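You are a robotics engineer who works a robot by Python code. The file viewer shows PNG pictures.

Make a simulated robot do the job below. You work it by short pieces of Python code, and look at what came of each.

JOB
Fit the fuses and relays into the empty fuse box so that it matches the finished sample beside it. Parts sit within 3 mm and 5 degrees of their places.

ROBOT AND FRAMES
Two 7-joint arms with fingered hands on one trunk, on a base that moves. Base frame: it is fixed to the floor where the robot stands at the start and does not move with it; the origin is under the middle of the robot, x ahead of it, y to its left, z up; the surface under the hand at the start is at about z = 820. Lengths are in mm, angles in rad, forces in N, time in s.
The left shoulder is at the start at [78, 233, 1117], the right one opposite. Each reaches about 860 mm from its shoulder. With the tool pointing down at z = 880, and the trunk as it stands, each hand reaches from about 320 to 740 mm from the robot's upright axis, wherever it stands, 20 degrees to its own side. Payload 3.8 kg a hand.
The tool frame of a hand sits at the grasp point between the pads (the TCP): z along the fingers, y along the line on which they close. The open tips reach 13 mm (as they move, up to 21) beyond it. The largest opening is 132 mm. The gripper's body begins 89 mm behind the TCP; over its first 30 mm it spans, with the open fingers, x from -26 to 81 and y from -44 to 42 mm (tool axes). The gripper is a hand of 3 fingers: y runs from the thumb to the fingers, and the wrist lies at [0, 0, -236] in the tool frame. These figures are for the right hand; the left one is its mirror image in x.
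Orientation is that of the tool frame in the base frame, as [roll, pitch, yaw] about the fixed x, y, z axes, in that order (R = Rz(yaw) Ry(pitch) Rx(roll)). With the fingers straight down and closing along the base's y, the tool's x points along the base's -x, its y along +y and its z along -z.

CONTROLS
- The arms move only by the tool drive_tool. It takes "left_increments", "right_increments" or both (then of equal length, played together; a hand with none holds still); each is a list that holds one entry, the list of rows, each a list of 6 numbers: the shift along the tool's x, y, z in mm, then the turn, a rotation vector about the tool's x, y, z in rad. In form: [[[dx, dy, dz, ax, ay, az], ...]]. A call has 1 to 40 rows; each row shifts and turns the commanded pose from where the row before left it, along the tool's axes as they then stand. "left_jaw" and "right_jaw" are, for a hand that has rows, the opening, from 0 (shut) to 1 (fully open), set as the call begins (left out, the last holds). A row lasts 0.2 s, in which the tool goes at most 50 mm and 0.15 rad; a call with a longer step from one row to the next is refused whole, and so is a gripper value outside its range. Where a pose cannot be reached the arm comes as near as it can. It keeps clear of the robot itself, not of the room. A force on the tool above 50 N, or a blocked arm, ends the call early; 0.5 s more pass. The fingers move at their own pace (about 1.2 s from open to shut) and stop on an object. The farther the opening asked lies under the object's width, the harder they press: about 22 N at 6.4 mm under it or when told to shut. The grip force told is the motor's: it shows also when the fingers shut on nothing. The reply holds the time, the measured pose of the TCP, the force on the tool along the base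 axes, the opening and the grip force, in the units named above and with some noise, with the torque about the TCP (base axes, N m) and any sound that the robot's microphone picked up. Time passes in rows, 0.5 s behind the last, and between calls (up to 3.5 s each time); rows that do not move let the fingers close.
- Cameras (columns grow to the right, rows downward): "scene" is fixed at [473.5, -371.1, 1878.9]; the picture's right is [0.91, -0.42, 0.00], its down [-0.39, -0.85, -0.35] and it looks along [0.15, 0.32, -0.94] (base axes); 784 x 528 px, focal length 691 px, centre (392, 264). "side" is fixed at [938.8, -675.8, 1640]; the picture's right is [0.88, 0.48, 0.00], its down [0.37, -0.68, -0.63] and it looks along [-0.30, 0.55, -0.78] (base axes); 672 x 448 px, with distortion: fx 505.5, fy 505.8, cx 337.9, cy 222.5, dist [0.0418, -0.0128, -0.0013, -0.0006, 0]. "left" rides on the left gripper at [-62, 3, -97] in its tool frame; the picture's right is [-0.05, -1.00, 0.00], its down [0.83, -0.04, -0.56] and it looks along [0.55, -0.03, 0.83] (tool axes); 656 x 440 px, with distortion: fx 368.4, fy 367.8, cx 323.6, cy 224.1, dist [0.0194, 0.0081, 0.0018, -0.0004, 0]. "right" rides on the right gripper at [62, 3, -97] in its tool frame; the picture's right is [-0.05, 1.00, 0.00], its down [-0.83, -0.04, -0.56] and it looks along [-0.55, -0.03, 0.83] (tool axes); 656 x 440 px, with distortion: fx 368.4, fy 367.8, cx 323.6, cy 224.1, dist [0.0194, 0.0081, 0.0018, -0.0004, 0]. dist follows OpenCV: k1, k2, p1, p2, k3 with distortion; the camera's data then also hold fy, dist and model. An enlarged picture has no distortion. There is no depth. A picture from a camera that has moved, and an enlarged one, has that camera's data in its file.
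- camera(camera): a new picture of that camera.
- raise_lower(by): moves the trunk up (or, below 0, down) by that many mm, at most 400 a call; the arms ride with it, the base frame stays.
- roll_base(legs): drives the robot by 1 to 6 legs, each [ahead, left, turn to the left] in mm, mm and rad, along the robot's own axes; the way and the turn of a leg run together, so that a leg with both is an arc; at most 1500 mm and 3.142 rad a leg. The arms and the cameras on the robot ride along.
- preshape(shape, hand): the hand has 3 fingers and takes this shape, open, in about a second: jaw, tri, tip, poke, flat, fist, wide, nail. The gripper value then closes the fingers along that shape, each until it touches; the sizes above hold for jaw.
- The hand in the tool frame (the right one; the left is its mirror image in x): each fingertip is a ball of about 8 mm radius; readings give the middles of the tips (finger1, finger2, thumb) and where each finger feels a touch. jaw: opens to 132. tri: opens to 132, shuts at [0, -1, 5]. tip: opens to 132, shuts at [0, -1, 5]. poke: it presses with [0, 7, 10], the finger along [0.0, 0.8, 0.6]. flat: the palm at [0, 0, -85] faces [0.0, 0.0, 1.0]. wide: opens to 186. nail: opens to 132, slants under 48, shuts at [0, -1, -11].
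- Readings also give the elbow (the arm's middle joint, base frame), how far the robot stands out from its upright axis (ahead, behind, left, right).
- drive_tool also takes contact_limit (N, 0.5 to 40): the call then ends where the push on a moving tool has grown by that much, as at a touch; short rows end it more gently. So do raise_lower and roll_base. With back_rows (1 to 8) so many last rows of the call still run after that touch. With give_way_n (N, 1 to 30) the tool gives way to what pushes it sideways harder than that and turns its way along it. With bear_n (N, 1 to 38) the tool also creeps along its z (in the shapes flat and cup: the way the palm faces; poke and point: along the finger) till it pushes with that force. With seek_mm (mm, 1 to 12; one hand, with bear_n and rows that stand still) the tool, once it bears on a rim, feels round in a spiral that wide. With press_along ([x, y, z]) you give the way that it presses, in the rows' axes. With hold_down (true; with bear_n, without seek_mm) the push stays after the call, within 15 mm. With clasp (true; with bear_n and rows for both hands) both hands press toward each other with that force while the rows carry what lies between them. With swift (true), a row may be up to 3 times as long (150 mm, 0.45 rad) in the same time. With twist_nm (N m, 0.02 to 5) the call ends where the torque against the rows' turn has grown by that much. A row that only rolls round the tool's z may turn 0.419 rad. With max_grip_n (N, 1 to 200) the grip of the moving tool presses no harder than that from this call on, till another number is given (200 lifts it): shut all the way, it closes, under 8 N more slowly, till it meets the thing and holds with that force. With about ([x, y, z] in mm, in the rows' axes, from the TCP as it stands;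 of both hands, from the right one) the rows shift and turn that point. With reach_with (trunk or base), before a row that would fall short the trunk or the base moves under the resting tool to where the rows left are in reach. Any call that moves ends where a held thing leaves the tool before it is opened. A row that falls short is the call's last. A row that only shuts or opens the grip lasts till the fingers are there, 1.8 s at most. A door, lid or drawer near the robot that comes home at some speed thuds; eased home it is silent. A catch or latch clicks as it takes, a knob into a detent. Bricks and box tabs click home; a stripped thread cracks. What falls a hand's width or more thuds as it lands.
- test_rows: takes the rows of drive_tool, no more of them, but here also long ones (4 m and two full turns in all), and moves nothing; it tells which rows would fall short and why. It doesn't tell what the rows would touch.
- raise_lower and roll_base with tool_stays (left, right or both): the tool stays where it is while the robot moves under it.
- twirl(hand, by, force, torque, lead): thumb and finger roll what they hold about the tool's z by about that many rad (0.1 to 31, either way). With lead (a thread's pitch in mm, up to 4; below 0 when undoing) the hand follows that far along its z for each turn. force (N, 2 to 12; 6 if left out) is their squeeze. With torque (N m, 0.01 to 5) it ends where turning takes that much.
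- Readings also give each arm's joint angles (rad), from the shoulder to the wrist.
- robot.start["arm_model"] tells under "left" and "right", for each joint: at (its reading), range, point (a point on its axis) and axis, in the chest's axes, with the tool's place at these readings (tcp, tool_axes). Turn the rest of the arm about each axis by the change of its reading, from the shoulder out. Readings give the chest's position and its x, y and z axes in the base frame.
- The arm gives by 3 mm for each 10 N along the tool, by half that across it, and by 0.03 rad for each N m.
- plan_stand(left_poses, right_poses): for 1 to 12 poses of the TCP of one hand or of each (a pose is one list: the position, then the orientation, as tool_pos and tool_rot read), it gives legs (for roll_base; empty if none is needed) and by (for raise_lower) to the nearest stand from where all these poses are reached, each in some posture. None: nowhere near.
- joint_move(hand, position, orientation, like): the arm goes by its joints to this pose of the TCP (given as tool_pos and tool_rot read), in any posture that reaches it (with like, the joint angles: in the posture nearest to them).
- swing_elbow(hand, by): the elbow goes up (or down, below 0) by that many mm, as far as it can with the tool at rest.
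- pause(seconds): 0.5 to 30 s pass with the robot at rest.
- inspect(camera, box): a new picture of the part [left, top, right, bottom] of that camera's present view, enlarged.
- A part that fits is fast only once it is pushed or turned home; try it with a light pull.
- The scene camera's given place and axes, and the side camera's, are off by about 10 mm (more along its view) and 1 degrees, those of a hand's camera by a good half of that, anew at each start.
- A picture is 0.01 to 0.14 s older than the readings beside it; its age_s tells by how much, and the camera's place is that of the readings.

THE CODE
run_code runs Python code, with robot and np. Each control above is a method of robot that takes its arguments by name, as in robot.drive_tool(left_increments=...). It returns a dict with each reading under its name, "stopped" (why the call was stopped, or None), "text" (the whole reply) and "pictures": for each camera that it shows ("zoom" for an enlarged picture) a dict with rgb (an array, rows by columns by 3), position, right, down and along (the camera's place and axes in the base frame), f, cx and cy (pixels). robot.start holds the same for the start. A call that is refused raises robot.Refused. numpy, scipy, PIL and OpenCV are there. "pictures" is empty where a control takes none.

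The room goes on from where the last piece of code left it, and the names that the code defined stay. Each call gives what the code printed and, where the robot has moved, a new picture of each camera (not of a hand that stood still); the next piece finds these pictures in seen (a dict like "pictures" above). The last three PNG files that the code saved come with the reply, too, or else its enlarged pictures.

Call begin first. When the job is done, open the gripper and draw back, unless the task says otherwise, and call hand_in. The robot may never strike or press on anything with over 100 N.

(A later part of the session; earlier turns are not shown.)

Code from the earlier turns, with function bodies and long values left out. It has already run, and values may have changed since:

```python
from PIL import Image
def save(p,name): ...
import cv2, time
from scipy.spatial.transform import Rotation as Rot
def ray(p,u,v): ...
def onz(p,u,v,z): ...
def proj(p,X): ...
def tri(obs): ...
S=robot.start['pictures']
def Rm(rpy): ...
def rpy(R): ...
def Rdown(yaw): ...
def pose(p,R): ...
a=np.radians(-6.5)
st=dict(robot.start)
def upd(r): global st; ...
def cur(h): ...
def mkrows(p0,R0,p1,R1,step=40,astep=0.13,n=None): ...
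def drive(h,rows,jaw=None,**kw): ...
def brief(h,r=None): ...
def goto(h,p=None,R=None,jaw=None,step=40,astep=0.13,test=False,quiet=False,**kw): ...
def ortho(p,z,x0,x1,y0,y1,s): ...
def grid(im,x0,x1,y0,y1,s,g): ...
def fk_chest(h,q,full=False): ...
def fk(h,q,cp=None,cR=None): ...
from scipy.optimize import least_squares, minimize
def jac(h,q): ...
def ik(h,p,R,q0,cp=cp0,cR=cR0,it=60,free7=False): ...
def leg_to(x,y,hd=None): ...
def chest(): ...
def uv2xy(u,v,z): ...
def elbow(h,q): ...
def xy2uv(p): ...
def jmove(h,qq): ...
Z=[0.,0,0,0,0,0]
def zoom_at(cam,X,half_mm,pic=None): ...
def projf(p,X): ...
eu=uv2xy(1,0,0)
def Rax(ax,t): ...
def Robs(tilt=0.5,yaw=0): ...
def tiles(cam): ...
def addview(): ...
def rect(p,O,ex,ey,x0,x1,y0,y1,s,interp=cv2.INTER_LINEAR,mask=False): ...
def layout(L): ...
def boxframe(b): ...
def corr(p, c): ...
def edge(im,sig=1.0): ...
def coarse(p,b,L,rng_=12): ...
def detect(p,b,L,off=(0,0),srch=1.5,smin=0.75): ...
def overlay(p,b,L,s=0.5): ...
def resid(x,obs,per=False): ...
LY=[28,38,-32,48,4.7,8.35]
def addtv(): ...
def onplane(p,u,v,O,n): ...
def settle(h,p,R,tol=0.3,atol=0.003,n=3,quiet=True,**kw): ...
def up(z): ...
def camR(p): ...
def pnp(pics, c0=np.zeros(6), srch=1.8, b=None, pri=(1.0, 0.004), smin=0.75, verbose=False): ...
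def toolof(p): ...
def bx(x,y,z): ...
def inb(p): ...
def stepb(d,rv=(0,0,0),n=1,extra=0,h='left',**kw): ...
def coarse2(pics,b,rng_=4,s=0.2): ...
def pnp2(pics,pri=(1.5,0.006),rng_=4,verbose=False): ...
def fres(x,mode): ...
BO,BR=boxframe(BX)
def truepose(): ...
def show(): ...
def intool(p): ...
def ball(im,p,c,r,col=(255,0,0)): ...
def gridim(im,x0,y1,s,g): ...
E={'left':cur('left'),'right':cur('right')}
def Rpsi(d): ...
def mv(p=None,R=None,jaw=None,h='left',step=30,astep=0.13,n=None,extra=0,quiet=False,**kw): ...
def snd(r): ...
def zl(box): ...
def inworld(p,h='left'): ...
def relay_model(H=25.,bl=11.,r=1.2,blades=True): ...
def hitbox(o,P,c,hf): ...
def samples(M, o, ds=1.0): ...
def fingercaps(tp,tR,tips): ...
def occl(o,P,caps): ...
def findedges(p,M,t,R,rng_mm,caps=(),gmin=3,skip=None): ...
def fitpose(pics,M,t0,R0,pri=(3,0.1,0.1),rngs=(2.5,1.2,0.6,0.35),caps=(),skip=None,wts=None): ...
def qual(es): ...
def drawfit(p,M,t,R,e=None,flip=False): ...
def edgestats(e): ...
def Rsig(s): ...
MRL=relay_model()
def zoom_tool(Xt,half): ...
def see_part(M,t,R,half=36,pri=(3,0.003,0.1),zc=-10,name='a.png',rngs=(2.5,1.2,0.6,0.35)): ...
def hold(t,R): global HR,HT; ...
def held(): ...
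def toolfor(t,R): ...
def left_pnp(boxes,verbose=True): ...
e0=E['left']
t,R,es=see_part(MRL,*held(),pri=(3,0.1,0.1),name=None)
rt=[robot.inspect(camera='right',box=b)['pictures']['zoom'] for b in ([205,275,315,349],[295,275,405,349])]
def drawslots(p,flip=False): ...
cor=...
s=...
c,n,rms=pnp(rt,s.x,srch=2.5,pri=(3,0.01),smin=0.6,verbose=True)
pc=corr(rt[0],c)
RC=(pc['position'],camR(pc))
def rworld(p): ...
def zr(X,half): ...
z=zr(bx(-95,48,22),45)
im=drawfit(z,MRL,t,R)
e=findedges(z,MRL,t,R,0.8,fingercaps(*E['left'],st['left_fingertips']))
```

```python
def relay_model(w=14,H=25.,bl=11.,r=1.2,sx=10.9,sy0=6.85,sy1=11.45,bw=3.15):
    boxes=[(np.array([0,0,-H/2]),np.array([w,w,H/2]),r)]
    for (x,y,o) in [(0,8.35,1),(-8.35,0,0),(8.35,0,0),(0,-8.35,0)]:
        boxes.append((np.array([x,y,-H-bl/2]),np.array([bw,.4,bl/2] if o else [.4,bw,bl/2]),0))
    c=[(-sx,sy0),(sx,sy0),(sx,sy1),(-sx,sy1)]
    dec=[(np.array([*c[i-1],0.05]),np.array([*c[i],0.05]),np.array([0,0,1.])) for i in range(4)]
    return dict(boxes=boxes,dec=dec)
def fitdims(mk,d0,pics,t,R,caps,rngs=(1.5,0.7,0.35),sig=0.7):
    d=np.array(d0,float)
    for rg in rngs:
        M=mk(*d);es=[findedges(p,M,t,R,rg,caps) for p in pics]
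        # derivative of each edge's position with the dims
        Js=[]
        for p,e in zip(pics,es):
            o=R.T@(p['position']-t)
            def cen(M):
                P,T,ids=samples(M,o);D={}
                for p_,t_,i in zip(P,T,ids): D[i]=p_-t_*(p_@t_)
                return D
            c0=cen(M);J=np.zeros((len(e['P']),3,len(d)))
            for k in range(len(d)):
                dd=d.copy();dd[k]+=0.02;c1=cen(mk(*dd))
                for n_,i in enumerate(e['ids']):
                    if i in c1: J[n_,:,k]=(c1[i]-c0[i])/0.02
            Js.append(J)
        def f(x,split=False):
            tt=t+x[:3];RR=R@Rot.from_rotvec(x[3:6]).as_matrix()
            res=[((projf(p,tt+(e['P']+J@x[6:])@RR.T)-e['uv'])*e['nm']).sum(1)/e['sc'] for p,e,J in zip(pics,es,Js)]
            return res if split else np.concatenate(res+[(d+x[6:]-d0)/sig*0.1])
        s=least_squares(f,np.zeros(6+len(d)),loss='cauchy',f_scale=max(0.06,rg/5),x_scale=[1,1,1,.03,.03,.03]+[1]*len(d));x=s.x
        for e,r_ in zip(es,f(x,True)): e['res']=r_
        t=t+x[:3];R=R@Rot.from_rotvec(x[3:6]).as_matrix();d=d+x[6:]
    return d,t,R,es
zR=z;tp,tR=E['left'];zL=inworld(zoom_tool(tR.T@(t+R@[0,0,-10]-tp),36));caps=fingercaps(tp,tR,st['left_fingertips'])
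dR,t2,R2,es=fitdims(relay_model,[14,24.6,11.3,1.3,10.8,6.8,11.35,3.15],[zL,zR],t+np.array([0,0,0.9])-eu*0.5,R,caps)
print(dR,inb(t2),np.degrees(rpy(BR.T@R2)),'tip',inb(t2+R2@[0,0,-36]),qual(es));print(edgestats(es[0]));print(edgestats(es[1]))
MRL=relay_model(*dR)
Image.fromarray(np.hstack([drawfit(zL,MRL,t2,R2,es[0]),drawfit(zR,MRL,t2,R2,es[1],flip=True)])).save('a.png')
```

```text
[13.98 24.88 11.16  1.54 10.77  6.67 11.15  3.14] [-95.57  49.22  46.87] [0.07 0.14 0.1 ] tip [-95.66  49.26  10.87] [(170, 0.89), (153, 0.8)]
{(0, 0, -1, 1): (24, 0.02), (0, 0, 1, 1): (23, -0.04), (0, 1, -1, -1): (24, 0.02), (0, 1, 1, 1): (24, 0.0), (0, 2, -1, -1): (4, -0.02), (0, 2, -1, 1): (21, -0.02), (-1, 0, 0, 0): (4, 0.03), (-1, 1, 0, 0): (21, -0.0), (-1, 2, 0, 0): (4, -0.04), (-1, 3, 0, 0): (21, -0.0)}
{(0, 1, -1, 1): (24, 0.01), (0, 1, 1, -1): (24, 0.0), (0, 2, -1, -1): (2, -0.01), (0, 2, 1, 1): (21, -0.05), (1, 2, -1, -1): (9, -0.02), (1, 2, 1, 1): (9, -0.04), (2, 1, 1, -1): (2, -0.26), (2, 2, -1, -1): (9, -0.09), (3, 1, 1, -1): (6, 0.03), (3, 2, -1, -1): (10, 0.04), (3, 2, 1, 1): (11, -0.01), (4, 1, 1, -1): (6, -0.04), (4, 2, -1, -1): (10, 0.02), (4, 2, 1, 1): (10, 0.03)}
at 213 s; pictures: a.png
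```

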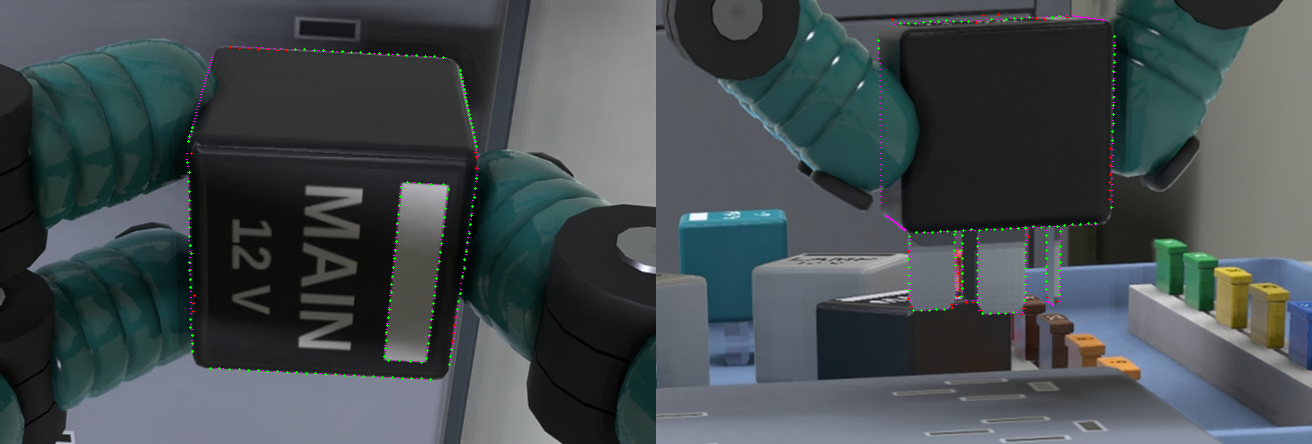

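```python
MRL=relay_model(14,25,11,1.52,10.78,6.68,11.16,3.15)
placed=[]   # (centre, half) in box frame
def slot_hidden(p,extra=()):
    lay=layout(LY);o=inb(p['position']);bad=np.zeros(len(lay),bool)
    for dx,dy in[(0,0),(1,1),(1,-1),(-1,1),(-1,-1)]:
        P=np.stack([lay[:,0]+dx*np.where(lay[:,2],5,2.4),lay[:,1]+dy*np.where(lay[:,2],2.4,4.8),np.full(len(lay),.01)],1)
        for c,hf in list(placed)+list(extra): bad|=hitbox(o,P,np.array(c,float),np.array(hf,float))
    return bad
_detect=detect
HID=[None]
def detect(p,b,L,off=(0,0),srch=1.5,smin=0.75):
    o=_detect(p,b,L,off,srch,smin)
    return o if HID[0] is None else [x_ for x_ in o if not HID[0][x_[0]]]
def heldbox(M):
    if M is None: return []
    t,R=held();c,hf,r=M['boxes'][0];Rb=BR.T@R
    return [(inb(t+R@c),np.abs(Rb)@hf)] if M is MRL else [(inb(t+R@[0,0,-6]),np.abs(Rb)@[9.6,2.6,6.2])]
LT=[[80,0,320,161],[300,0,540,161],[80,125,320,286],[300,125,540,286],[150,260,418,440]]
def left_pnp(M=None,verbose=False,rng_=4):
    ps=[];p0=inworld(S['left']);HID[0]=slot_hidden(p0,heldbox(M));lay=layout(LY)
    uv=projf(p0,BO+lay[:,:1]*BR[:,0]+lay[:,1:2]*BR[:,1])[~HID[0]]
    for b in LT:
        if ((uv[:,0]>b[0]+5)&(uv[:,0]<b[2]-5)&(uv[:,1]>b[1]+5)&(uv[:,1]<b[3]-5)).any(): ps.append(inworld(zl(b)))
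    c,n,rms=pnp2(ps,rng_=rng_,pri=(2,0.006),verbose=verbose);HID[0]=None
    if n>=6 and rms<0.08: E['left']=toolof(corr(ps[0],c))
    else: print('LEFT PNP POOR',n,rms)
    return n,round(rms,3)
def right_pnp(M=None):
    global RC
    p0=rworld(S['right']);cs=projf(p0,np.array([bx(x_,y_,0) for x_ in(-108,108) for y_ in(-42,61)]));u0,v0=cs.min(0);u1,v1=cs.max(0)
    w=max(110,(u1-u0)/2+8,(v1-v0)*1.49);vc=(v0+v1)/2;hh=w*220/656
    ps=[rworld(robot.inspect(camera='right',box=[int(round(q_)) for q_ in (uu,vc-hh,uu+w,vc+hh)])['pictures']['zoom']) for uu in (u0,u1-w)]
    HID[0]=slot_hidden(p0,heldbox(M));c=np.zeros(6)
    for sr in (4.5,2.5): c,n,rms=pnp(ps,c,srch=sr,pri=(1.5,0.003),smin=0.6)
    HID[0]=None
    if n>=6 and rms<0.12: pc=corr(ps[0],c);RC=(pc['position'],camR(pc))
    else: print('RIGHT PNP POOR',n,rms)
    return n,round(rms,3),np.round(c[:3],2).tolist()
def measure(M,tgt,name='a.png',useR=True,rngs=(1.2,0.6,0.35),verbose=True):
    isr=M is MRL;Ht=36 if isr else FH;zc=-12 if isr else -7
    ql=left_pnp(M);t,R=held();tp,tR=E['left'];caps=fingercaps(tp,tR,st['left_fingertips'])
    pics=[inworld(zoom_tool(tR.T@(t+R@[0,0,zc]-tp),36 if isr else 20))];qr=None
    if useR: qr=right_pnp(M);pics.append(zr(t+R@[0,0,-Ht/2-2],45 if isr else 26))
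    t,R,es=fitpose(pics,M,t,R,pri=(2,0.05,0.05),caps=caps,rngs=rngs);hold(t,R)
    tip=inb(t+R@[0,0,-Ht])-[tgt[0],tgt[1],0];ang=np.degrees(Rot.from_matrix(BR.T@R@tgt[2].T).as_rotvec())
    if verbose: print('  tip',tip,'ang',ang,'inhand',HT,'q',qual(es),ql,qr)
    if name: Image.fromarray(np.hstack([drawfit(p,M,t,R,e,flip=i==1) for i,(p,e) in enumerate(zip(pics,es))])).save(name)
    return tip,ang,es
def aim(M,tgt,ztip,off=(0,0)):
    Ht=36 if M is MRL else FH
    return toolfor(bx(tgt[0]+off[0],tgt[1]+off[1],ztip+Ht),BR@tgt[2])
hold(t2,R2)
tgt=(-95,48,np.eye(3))
t0=time.time();measure(MRL,tgt,name=None);print(time.time()-t0)
mv(*aim(MRL,tgt,3),step=3,extra=1,contact_limit=5)
measure(MRL,tgt)
```

```text
tip [-0.57  1.27 10.95] ang [ 0.04 -0.19  0.05] inhand [-0.8   0.42 -8.06] q [(169, 0.9), (153, 0.82)] (29, np.float64(0.035)) (49, np.float64(0.038), [0.09, -0.07, -0.14])
4.499327659606934
left uvz [844.35 -73.49 897.4 ] d [ 0.8  -0.62  0.15] [ 0. -3.  1.] F [1.1, -0.5, 0.5] w 26.7 g 21.9 q7 1.408 {'left_touch': [[-10.6, 13.9, 4.2], [12.0, 13.9, 3.6], [0.4, -13.4, 2.8]]}
  tip [ 0.41 -1.04  3.67] ang [-0.05 -0.17  0.04] inhand [-0.74  0.4  -7.96] q [(170, 0.92), (151, 0.81)] (29, np.float64(0.036)) (55, np.float64(0.057), [0.07, -0.02, -0.03])
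at 214 s; pictures: scene, left, side, a.png
```

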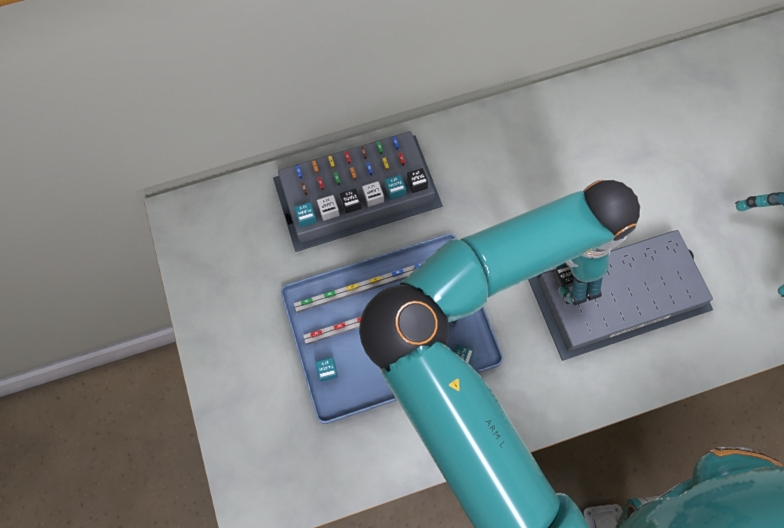

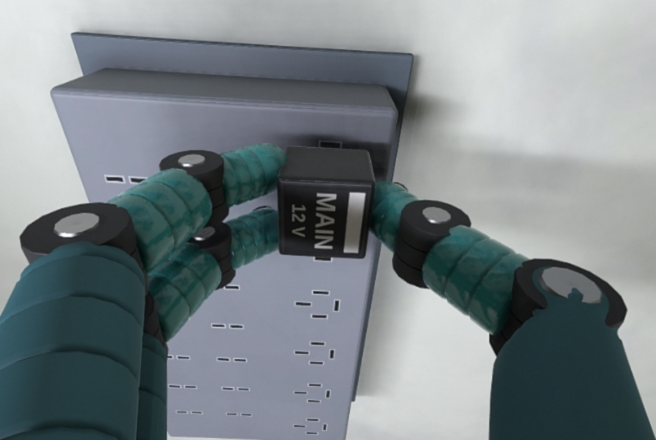

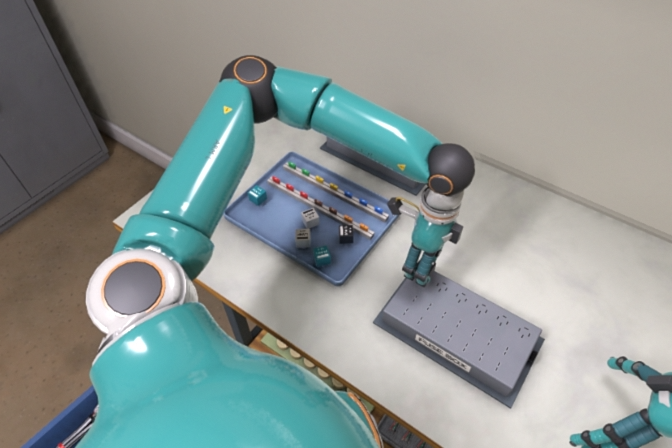

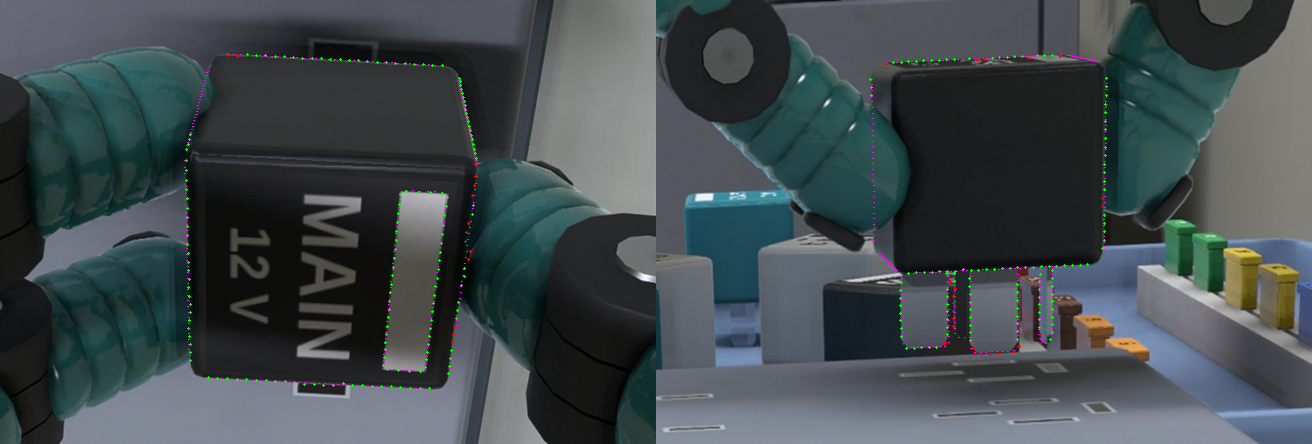

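```python
def nudge(d,n=None,quiet=True,extra=1,**kw):
    d=np.array(d,float);n=n or max(1,int(np.ceil(np.linalg.norm(d)/1.5)))
    r=mv(E['left'][0]+BR@d,n=n,extra=extra,quiet=True,**kw)
    if not quiet or r['stopped']: print('  nudge',d,'F',st['left_ft_force'],st.get('left_mean force'),r['stopped'],[l for l in r['text'].split('\n') if 'sound' in l or 'click' in l])
    return r
tip=np.array([0.41,-1.04,3.67])
for zt in (2.4,1.2):
    nudge([-0.6*tip[0],-0.6*tip[1],zt-tip[2]],quiet=False,contact_limit=4)
    tip,ang,es=measure(MRL,tgt)
```

```text
nudge [-0.25  0.62 -1.27] F [-0.1, 0.4, 0.2] [-0.03, -0.02, 0.3] None []
  tip [ 0.44 -1.09  2.4 ] ang [-0.11 -0.21  0.03] inhand [-0.7   0.4  -7.87] q [(170, 0.91), (151, 0.77)] (30, np.float64(0.034)) (48, np.float64(0.038), [-0.1, 0.13, 0.06])
  nudge [-0.27  0.65 -1.2 ] F [-0.1, 0.6, -0.6] [-0.03, -0.02, 0.3] None []
  tip [ 0.73 -0.19  0.22] ang [-0.08 -0.17  0.07] inhand [-0.71  0.39 -7.89] q [(170, 0.89), (149, 0.87)] (29, np.float64(0.036)) (48, np.float64(0.04), [0.06, 0.01, -0.03])
at 216 s; pictures: scene, left, side, a.png
```

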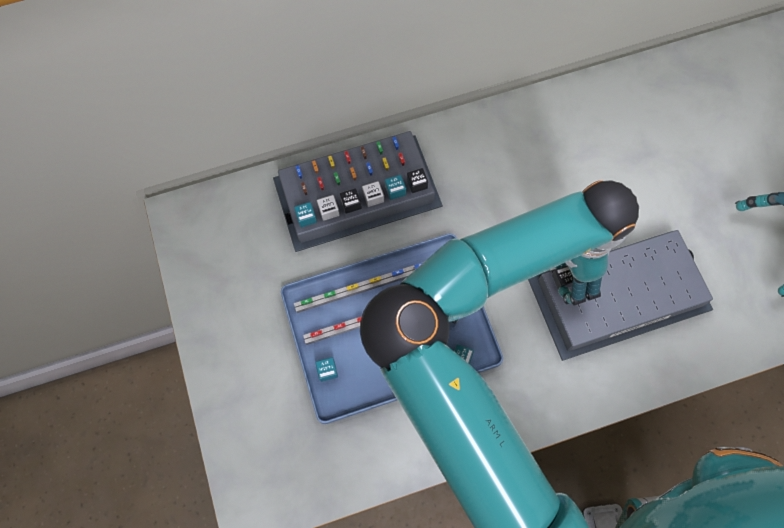

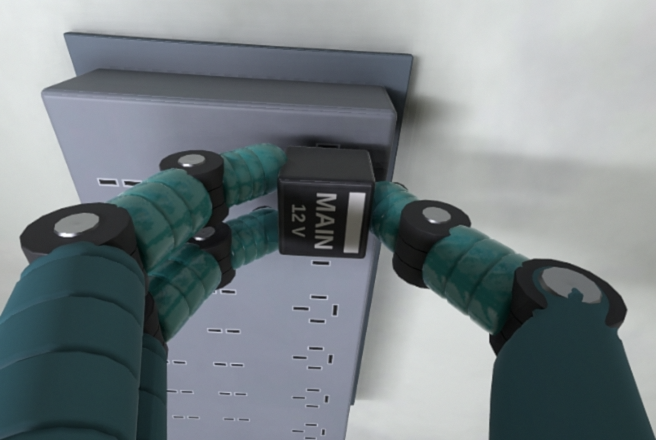

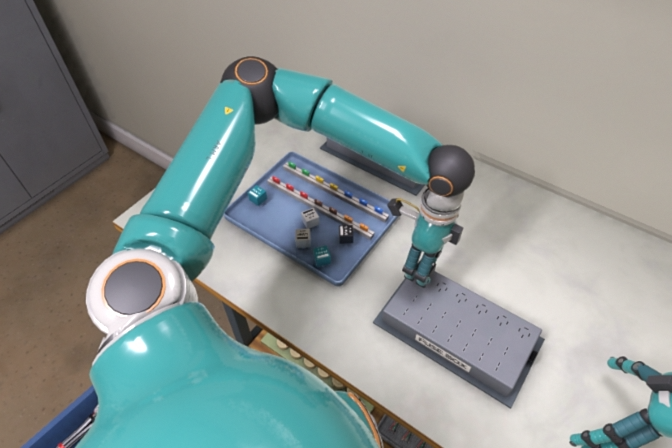

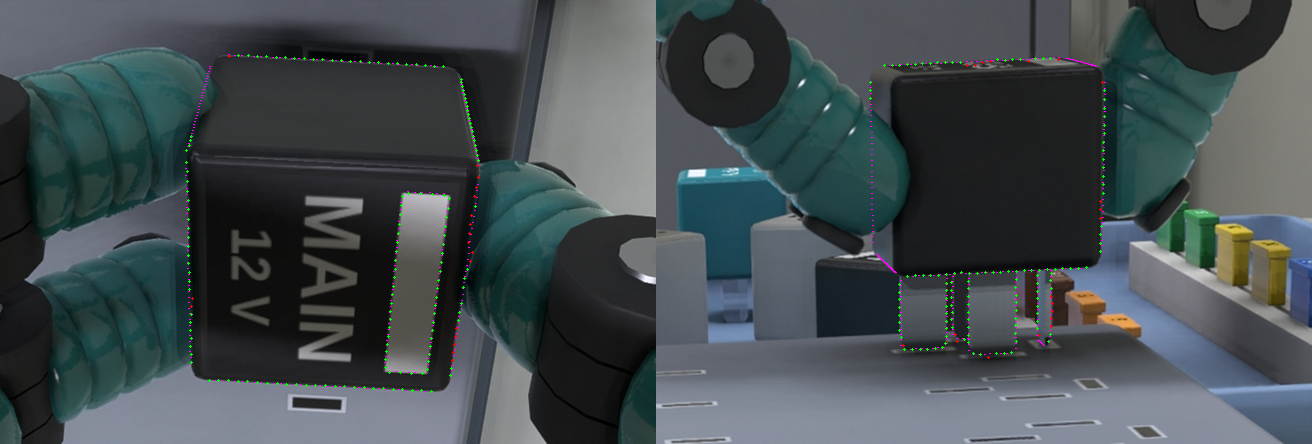

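```python
nudge([-0.7,0.1,-0.3],quiet=False,extra=2)
tip,ang,es=measure(MRL,tgt)
nudge([-0.5*tip[0],-0.5*tip[1],-1.5],quiet=False,extra=2)
tip,ang,es=measure(MRL,tgt)
```

```text
nudge [-0.7  0.1 -0.3] F [-0.5, 0.0, -0.4] [0.08, 0.11, -0.2] None []
  tip [-0.18  0.16 -0.01] ang [-0.01 -0.17  0.09] inhand [-0.72  0.4  -7.92] q [(170, 0.91), (150, 0.87)] (30, np.float64(0.036)) (51, np.float64(0.05), [0.03, 0.0, -0.04])
  nudge [ 0.09 -0.08 -1.5 ] F [0.0, 0.0, 0.3] [-0.29, -0.14, -0.02] None []
  tip [-0.17  0.02 -1.52] ang [-0.15 -0.27  0.07] inhand [-0.74  0.4  -7.94] q [(170, 0.91), (147, 0.76)] (29, np.float64(0.035)) (51, np.float64(0.115), [0.01, -0.02, 0.01])
at 218 s; pictures: scene, side, a.png
```

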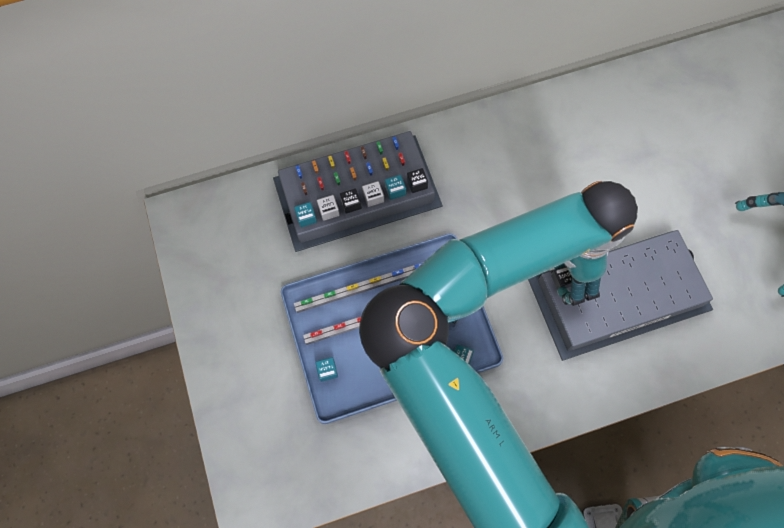

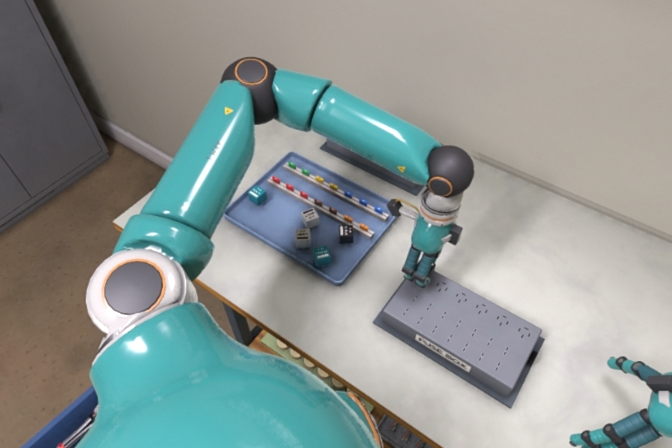

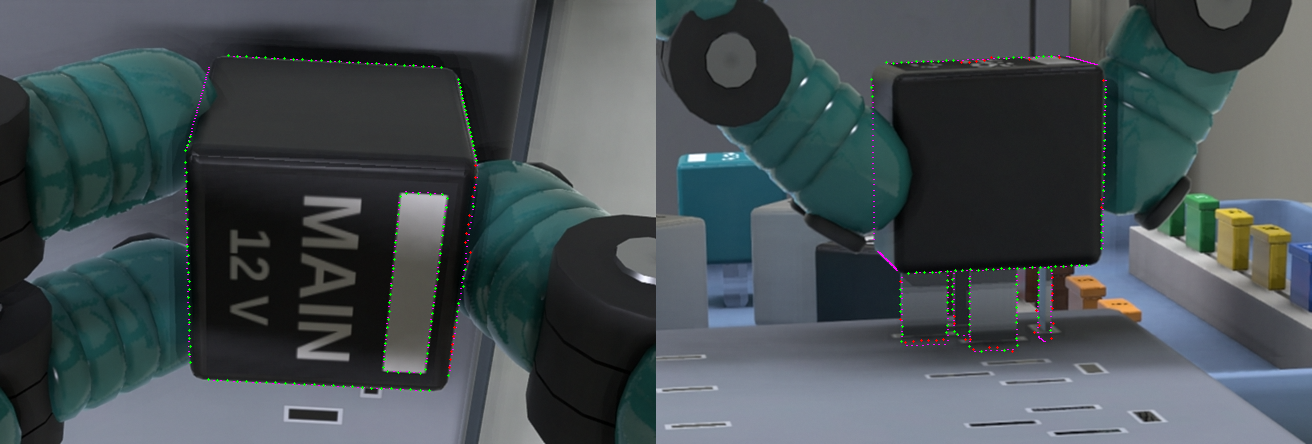

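```python
_findedges=findedges
def findedges(p,M,t,R,rng_mm,caps=(),gmin=3,skip=None):
    e=_findedges(p,M,t,R,rng_mm,caps,gmin,skip)
    if len(e['P']):
        Wb=(t+e['P']@R.T-BO)@BR;ok=~((np.abs(Wb[:,0])<120)&(np.abs(Wb[:,1]-10)<65)&(Wb[:,2]<0.6))
        e={k:([i for i,o_ in zip(v,ok) if o_] if k=='ids' else v[ok]) for k,v in e.items()}
    return e
for i in range(7):
    r=nudge([-0.3*tip[0],-0.3*tip[1],-2],n=2,quiet=False,extra=2)
    tip,ang,es=measure(MRL,tgt)
    if st['left_ft_force'][2]>18 or tip[2]<-10.8 or r['stopped']: break
print(r['text'][:600])
```

```text
nudge [ 0.05 -0.01 -2.  ] F [-0.4, -0.3, 3.1] [-0.43, 0.07, 2.89] None []
  tip [-0.17  0.   -2.89] ang [-0.04 -0.01  0.08] inhand [-0.71  0.43 -8.12] q [(171, 0.9), (113, 0.88)] (30, np.float64(0.036)) (51, np.float64(0.041), [0.08, -0.0, 0.01])
  nudge [ 0.05 -0.   -2.  ] F [0.1, 0.6, 4.0] [-0.19, -0.06, 3.63] None []
  tip [-0.15  0.01 -3.31] ang [-0.01  0.15  0.06] inhand [-0.68  0.44 -8.2 ] q [(171, 0.89), (109, 0.86)] (28, np.float64(0.033)) (54, np.float64(0.041), [0.09, -0.0, 0.03])
  nudge [ 0.05 -0.   -2.  ] F [-1.6, 0.1, 4.5] [-0.52, -0.05, 4.88] None []
  tip [-0.12 -0.   -4.02] ang [0.01 0.41 0.06] inhand [-0.63  0.45 -8.28] q [(170, 0.9), (102, 0.92)] (29, np.float64(0.033)) (48, np.float64(0.038), [0.03, 0.08, -0.04])
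  nudge [ 0.04  0.   -2.  ] F [-0.3, -1.4, 7.6] [-0.2, -0.47, 7.43] None []
  tip [-0.16  0.02 -5.32] ang [0.01 0.03 0.06] inhand [-0.64  0.51 -8.39] q [(161, 0.91), (95, 0.85)] (28, np.float64(0.033)) (50, np.float64(0.101), [0.14, 0.01, 0.12])
  nudge [ 0.05 -0.   -2.  ] F [-0.7, -0.7, 10.8] [0.31, -0.4, 9.41] None []
  tip [-0.18  0.01 -5.89] ang [ 0.05 -0.21  0.05] inhand [-0.67  0.58 -8.61] q [(162, 0.91), (92, 0.91)] (27, np.float64(0.033)) (50, np.float64(0.039), [0.16, 0.02, -0.06])
  nudge [ 0.05 -0.   -2.  ] F [0.8, -1.3, 11.9] [0.18, -1.14, 11.71] None []
  tip [-0.2   0.03 -6.25] ang [ 0.11 -0.14  0.07] inhand [-0.67  0.63 -8.74] q [(164, 0.89), (89, 0.89)] (28, np.float64(0.033)) (54, np.float64(0.04), [0.09, 0.01, -0.03])
  nudge [ 0.06 -0.01 -2.  ] F [0.2, -0.9, 13.5] [-0.45, -1.19, 13.29] None []
  tip [-0.22  0.05 -6.75] ang [0.23 0.21 0.08] inhand [-0.6   0.68 -8.92] q [(164, 0.85), (88, 0.88)] (26, np.float64(0.036)) (55, np.float64(0.042), [0.2, 0.04, -0.11])
time: 223.9
left_tool_pos: [830.0, -167.8, 886.7]
left_tool_rot: [3.126, -0.007, -0.108]
left_ft_force: [0.2, -0.9, 13.5]
left_mean force: [-0.45, -1.19, 13.29]
left_wrist_torque: [-0.05, 0.06, 0.02]
left_grip_width: 27.0
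left_grasp_force: 22.1
left_shape: jaw
left_fingertips: [[-11.2, 19.9, 4.3], [11.5, 20.8, 4.1], [0.4, -18.5, 2.5]]
left_touch: [[-11.0, 14.0, 4.0], [12.3, 13.7, 3.9], [0.0, -14.5, 3.4]]
left_joint angles: [2.075, 0.962, -1.587, 1.824, -1.368, 1.333, 1.408]
left_elbow: [540.2, -208.3, 1185.2]
right_tool_pos: [1146.2, -254.6, 876.2]
right_tool_rot: [-3.14, 0.552, -0.109]
right_
at 224 s; pictures: scene, left, side, a.png
```

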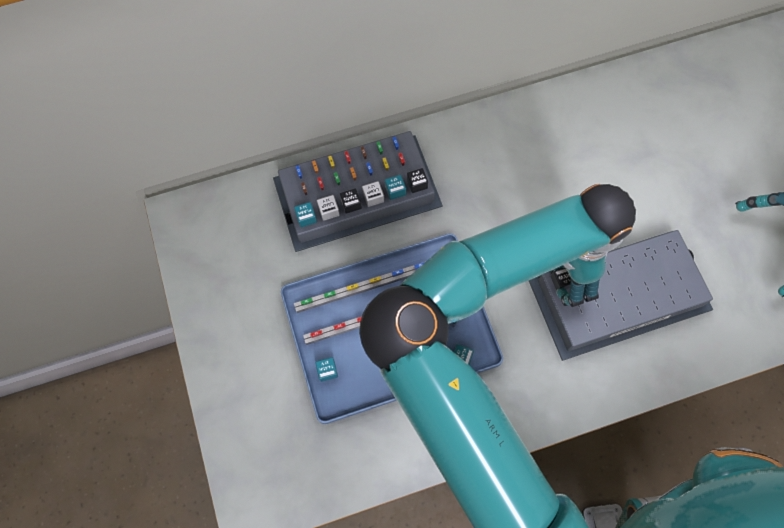

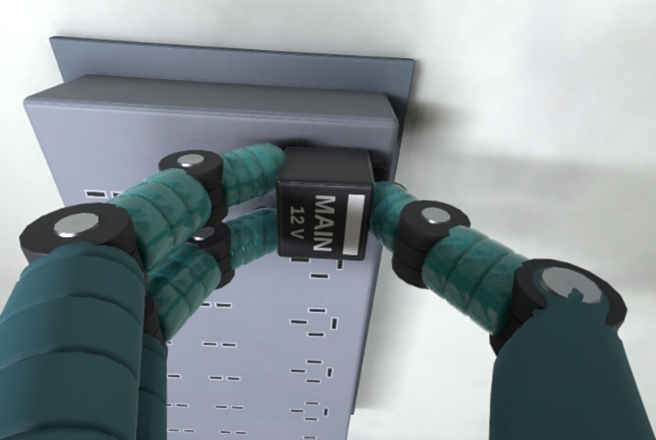

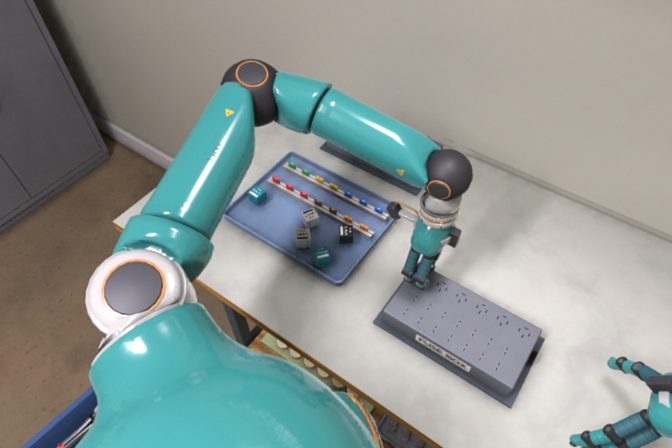

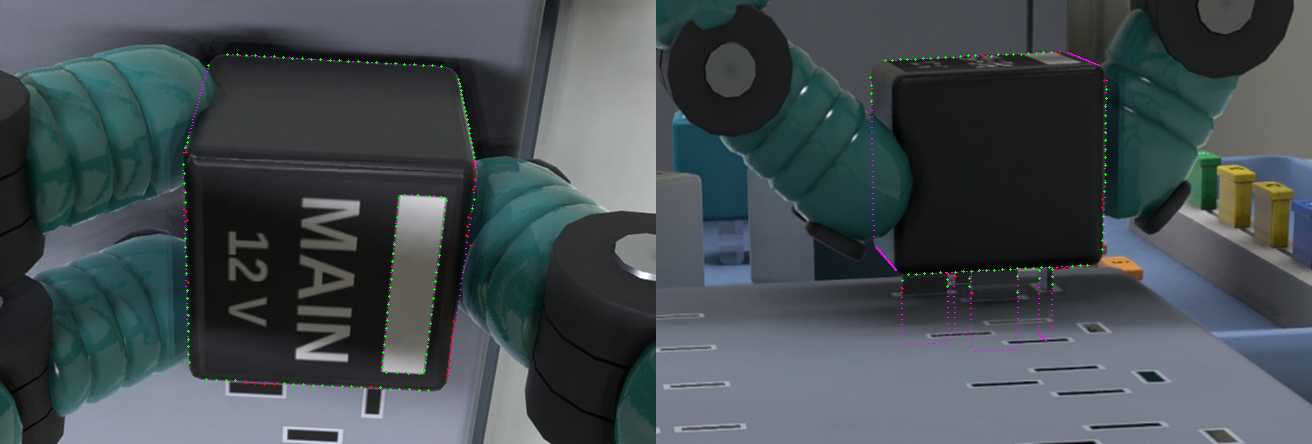

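```python
for i in range(6):
    r=nudge([0,0,-3],n=3,quiet=False,extra=2)
    tip,ang,es=measure(MRL,tgt)
    if st['left_ft_force'][2]>27 or tip[2]<-10.8 or r['stopped'] or HT[2]<-10.2: break
print(r['text'][:600]);print([k for k in r if k not in robot.start])
```

```text
nudge [ 0.  0. -3.] F [-0.3, -1.7, 11.6] [-0.59, -1.04, 11.53] None []
  tip [ -0.51  -0.03 -10.76] ang [0.07 1.04 0.09] inhand [-0.44  0.69 -8.75] q [(170, 0.82), (49, 0.92)] (22, np.float64(0.034)) (49, np.float64(0.039), [-0.08, 0.11, 0.09])
  nudge [ 0.  0. -3.] F [-1.2, -1.7, 19.3] [-2.08, -1.52, 18.68] None []
  tip [ -0.44  -0.02 -11.38] ang [-0.14  0.96  0.07] inhand [-0.51  0.64 -9.23] q [(170, 0.85), (49, 0.92)] (24, np.float64(0.035)) (46, np.float64(0.043), [0.29, -0.07, -0.03])
time: 226.1
left_tool_pos: [829.6, -167.8, 882.1]
left_tool_rot: [3.126, -0.008, -0.108]
left_ft_force: [-1.2, -1.7, 19.3]
left_mean force: [-2.08, -1.52, 18.68]
left_wrist_torque: [-0.06, 0.0, 0.0]
left_grip_width: 27.2
left_grasp_force: 21.6
left_shape: jaw
left_fingertips: [[-12.9, 18.9, 4.9], [11.5, 20.8, 4.1], [0.2, -19.9, 1.7]]
left_touch: [[-11.1, 14.0, 4.1], [12.1, 14.3, 4.1], [-0.3, -14.5, 2.8]]
left_joint angles: [2.066, 0.956, -1.588, 1.824, -1.379, 1.325, 1.41]
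left_elbow: [538.6, -206.7, 1182.4]
right_tool_pos: [1146.1, -254.8, 876.3]
right_tool_rot: [-3.14, 0.552, -0.109]
right_f
['left_mean force', 'left_touch', 'right_mean force', "left joints allow a turn about the tool's z of"]
at 226 s; pictures: scene, left, side, a.png
```

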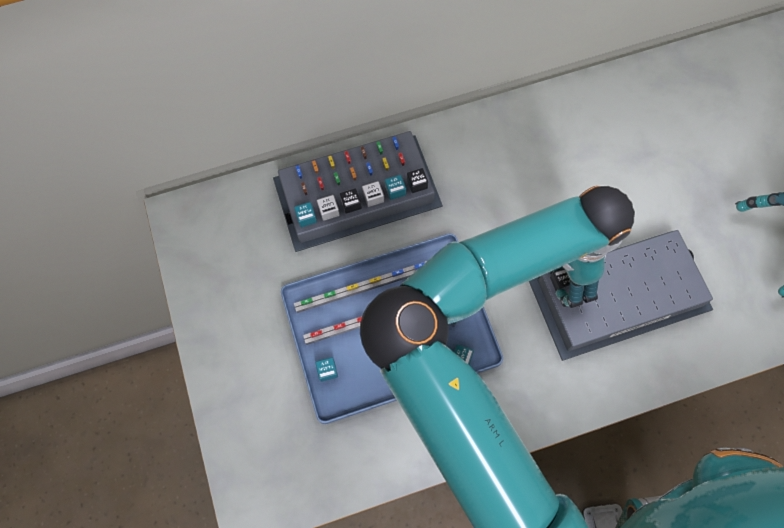

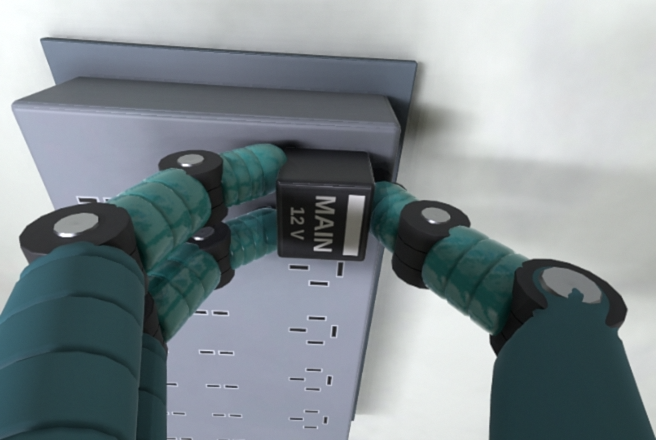

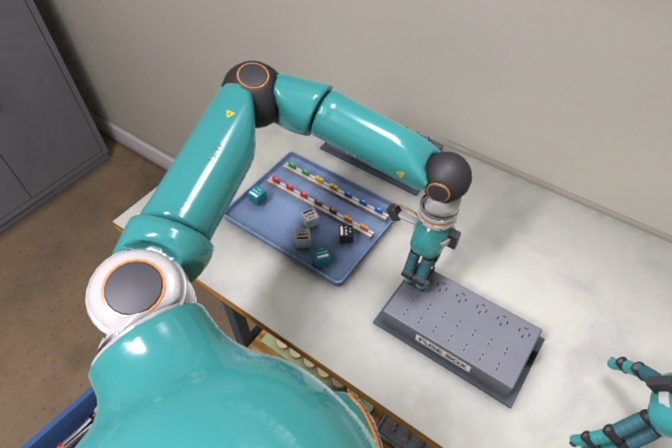

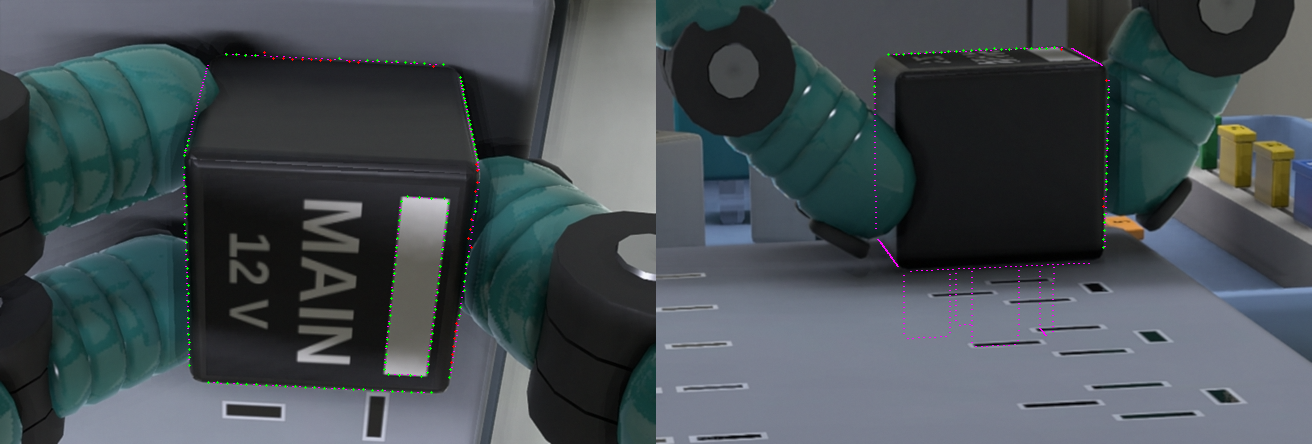

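```python
def rel(d,n=None,extra=2,jaw=None,**kw):
    # raw relative move in box axes; no bookkeeping
    d=np.array(d,float);n=n or max(1,int(np.ceil(np.linalg.norm(d)/1.5)))
    row=[float(v) for v in E['left'][1].T@BR@d/n]+[0,0,0]
    return drive('left',[row]*n+[Z]*extra,jaw,**kw)
def Fm(): return np.array(st['left_mean force'])
for i in range(8):
    dz=np.clip((Fm()[2]+3)*0.35,1.2,5);r=rel([0,0,dz]);print(round(dz,1),Fm())
    if Fm()[2]<-2: break
tip,ang,es=measure(MRL,tgt,name=None)
r=rel([0,0,-1.2]);print(Fm())
r=drive('left',[Z],jaw=40/132);print(st['left_grip_width'],st['left_ft_force'])
left_pnp(MRL)
tp_,Rp_=bx(-95,48,25),BR.copy()
mv(E['left'][0]+[0,0,30],step=8)
placed.append(((-95,48,12.5),(14,14,12.5)))
left_pnp();right_pnp()
def check(M,tgt,name='a.png'):
    isr=M is MRL;Hb=25 if isr else FB;t=bx(tgt[0],tgt[1],Hb);R=BR@tgt[2];tp,tR=E['left']
    pics=[inworld(zoom_tool(tR.T@(t+R@[0,0,-Hb/2]-tp),36 if isr else 20)),zr(t+R@[0,0,-Hb/2],45 if isr else 26)]
    t,R,es=fitpose(pics,M,t,R,pri=(2,0.02,0.05),caps=fingercaps(tp,tR,st['left_fingertips']),rngs=(2,1,0.5,0.35))
    d=inb(t)-[tgt[0],tgt[1],Hb];ang=np.degrees(Rot.from_matrix(BR.T@R@tgt[2].T).as_rotvec())
    print('  seat',d,'ang',ang,qual(es))
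    if name: Image.fromarray(np.hstack([drawfit(p,M,t,R,e,flip=i==1) for i,(p,e) in enumerate(zip(pics,es))])).save(name)
    return d,ang
check(MRL,tgt)
```

```text
5.0 [ 1.05 -3.27  8.73]
4.1 [ 1.01 -0.5  -0.18]
1.2 [ 0.61 -0.19 -2.76]
  tip [ -0.31  -0.01 -11.4 ] ang [-0.16  0.7  -0.01] inhand [-0.47  0.52 -7.86] q [(168, 0.88), (49, 0.92)] (23, np.float64(0.034)) (45, np.float64(0.06), [-1.12, 0.04, -0.18])
[ 2.33  0.54 -1.67]
39.8 [0.7, -0.2, 0.7]
left uvz [842.06 -71.94 911.6 ] d [ 0.36  1.41 -1.46] [-2. -3. -1.] F [-0.4, 0.6, -0.4] w 39.3 g 0.1 q7 1.398 
  seat [ 0.06  0.05 -0.32] ang [-0.22  0.27 -0.17] [(188, 0.81), (66, 0.91)]
at 232 s; pictures: scene, left, side, a.png
```

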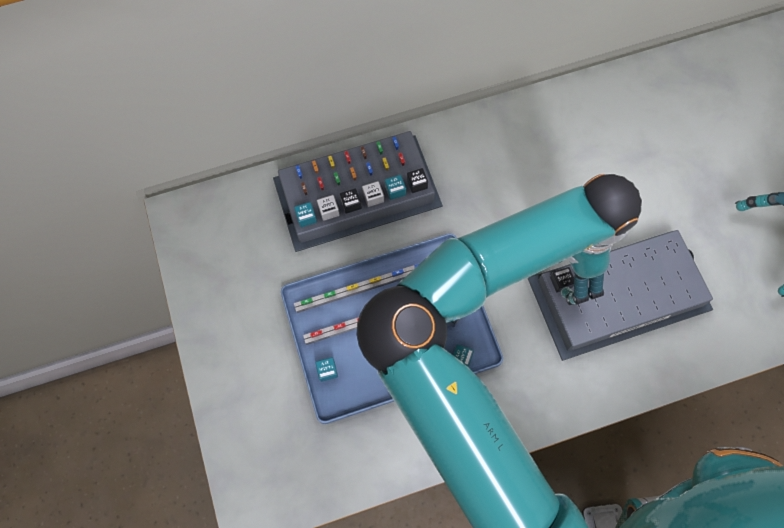

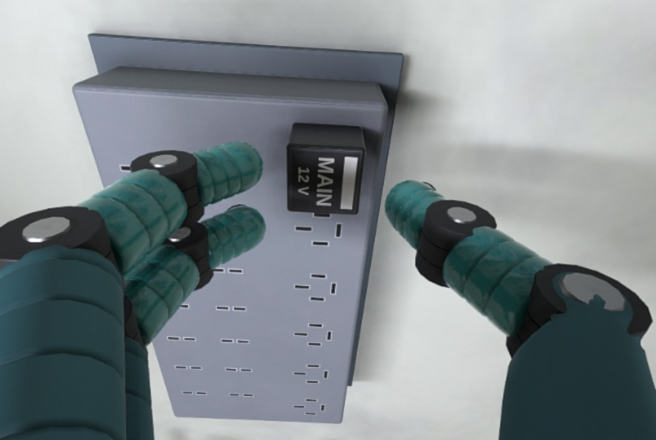

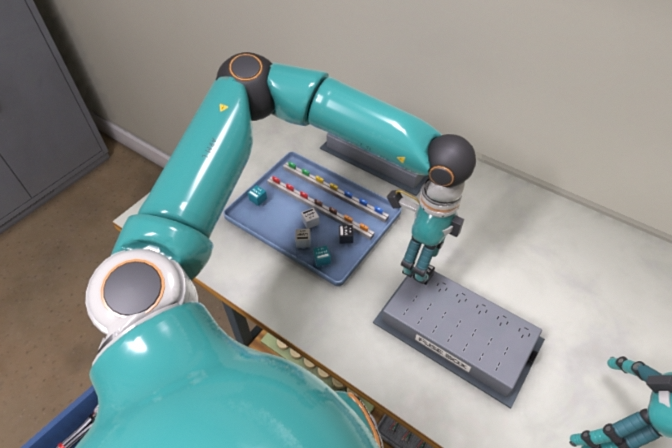

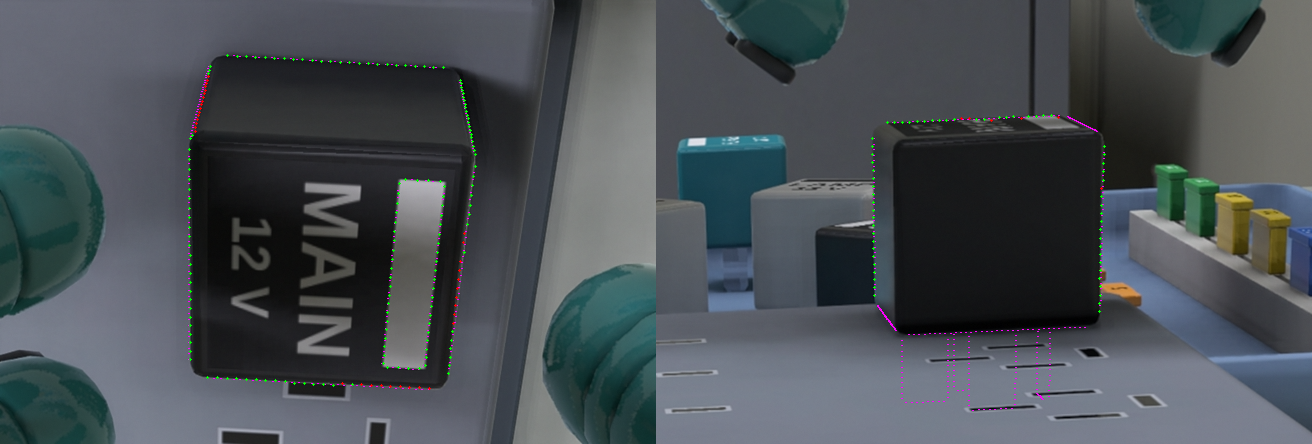

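```python
def psi_now():
    R=E['left'][1];d=np.degrees(np.arctan2(-R[1,0],-R[0,0])-a);return (d+45)%360-45
def travel(p,R,jaw=None,zsafe=None,quiet=True):
    p0,R0=E['left'];p=np.array(p,float);rows=[]
    ps0=psi_now();d=np.degrees(np.arctan2(-R[1,0],-R[0,0])-a);ps1=(d+45)%360-45
    way=[]
    if zsafe and p0[2]<zsafe-1: way.append((np.r_[p0[:2],zsafe],R0))
    pa=way[-1][0] if way else p0;pb=np.r_[p[:2],max(p[2],zsafe or 0)]
    if abs(ps1-ps0)>150: way.append(((pa+pb)/2,Rpsi((ps0+ps1)/2)))
    way.append((pb,R))
    if pb[2]>p[2]+0.5: way.append((p,R))
    pp,RR=p0,R0
    for i,(q_,Rq) in enumerate(way):
        vertical=np.linalg.norm((q_-pp)[:2])<0.1
        rows+=mkrows(pp,RR,q_,Rq,14 if vertical else 35,0.14)+([Z] if vertical or i==len(way)-2 else []);pp,RR=q_,Rq
    assert len(rows)<=40,len(rows)
    t=robot.test_rows(left_increments=[rows])['text']
    assert 'short' not in t,t
    r=drive('left',rows,jaw);E['left']=(p,R)
    dp=cur('left')[0]-p;dr=Rot.from_matrix(cur('left')[1]@R.T).as_rotvec()
    if not quiet: print('travel',xy2uv(cur('left')[0]),dp,dr*1000,st['left_joint angles'])
    assert not r['stopped'],r['text']
    if np.linalg.norm(dp)>5.5 or np.linalg.norm(dr)>0.03: E['left']=cur('left');print('RESYNC',dp,dr)
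def good(es,n=80,f=0.7): 
    q_=qual(es)[0];assert q_[0]>=n and q_[1]>=f,('poor fit',q_)
def pick_relay(u,v,sig,flip,ztop=-6.8):
    dy=0 if flip else np.pi
    t,R=uv2xy(u,v,858.5),Rsig(sig)
    travel(uv2xy(u,v,884),Rdown(rpy(R)[2]+dy),jaw=42/132,zsafe=935)
    t,R,es=see_part(MRL,t,R,rngs=(4,2.5,1.2,0.6,0.35));good(es)
    mv(t+[0,0,12],Rdown(rpy(R)[2]+dy),step=8,quiet=True)
    t,R,es=see_part(MRL,t,R);good(es)
    r=mv(t+[0,0,ztop+2],Rdown(rpy(R)[2]+dy),step=5,contact_limit=5,quiet=True);assert not r['stopped']
    for k in range(3):
        t,R,es=see_part(MRL,t,R);good(es);d=t+[0,0,ztop]-E['left'][0];dt=E['left'][1].T@d
        if k and abs(dt[0])<0.7 and abs(dt[1])<1 and abs(dt[2])<1: break
        if k<2: mv(E['left'][0]+d*[0.8,0.8,1],n=1,extra=1,quiet=True)
    r=drive('left',[Z],jaw=20/132,max_grip_n=24);print('grip',st['left_grip_width'],st['left_grasp_force'],r.get('left_touch'))
    assert 25<st['left_grip_width']<29.5
    hold(t,R);mv(E['left'][0]+[0,0,30],step=8,quiet=True)
    t,R,es=see_part(MRL,*held(),pri=(3,0.1,0.1),name='b.png');hold(t,R);good(es)
pick_relay(456,-85,-92,True)
```

```text
part uvz [456.28 -85.57 858.29] rpy [  0.21  -0.25 176.3 ] in tool [ 0.3   0.56 25.71] [(188, 0.93)]
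part uvz [456.6  -87.27 858.13] rpy [  0.23  -0.32 176.5 ] in tool [ 0.43  1.68 12.17] [(188, 0.91)]
part uvz [455.39 -85.34 858.18] rpy [  0.15  -0.43 176.63] in tool [-1.33 -1.85 -4.85] [(188, 0.96)]
part uvz [454.97 -85.87 858.45] rpy [  0.2   -0.45 176.61] in tool [-0.65  0.19 -7.07] [(188, 0.92)]
grip 26.9 22.6 [[-11.7, 15.6, 3.6], [11.1, 15.0, 5.4], [-0.4, -13.4, 3.3]]
part uvz [454.8  -86.95 888.81] rpy [ -0.81  -0.05 176.68] in tool [-0.75  1.27 -7.43] [(165, 0.98)]
at 241 s; pictures: scene, left, side, a.png, b.png
```

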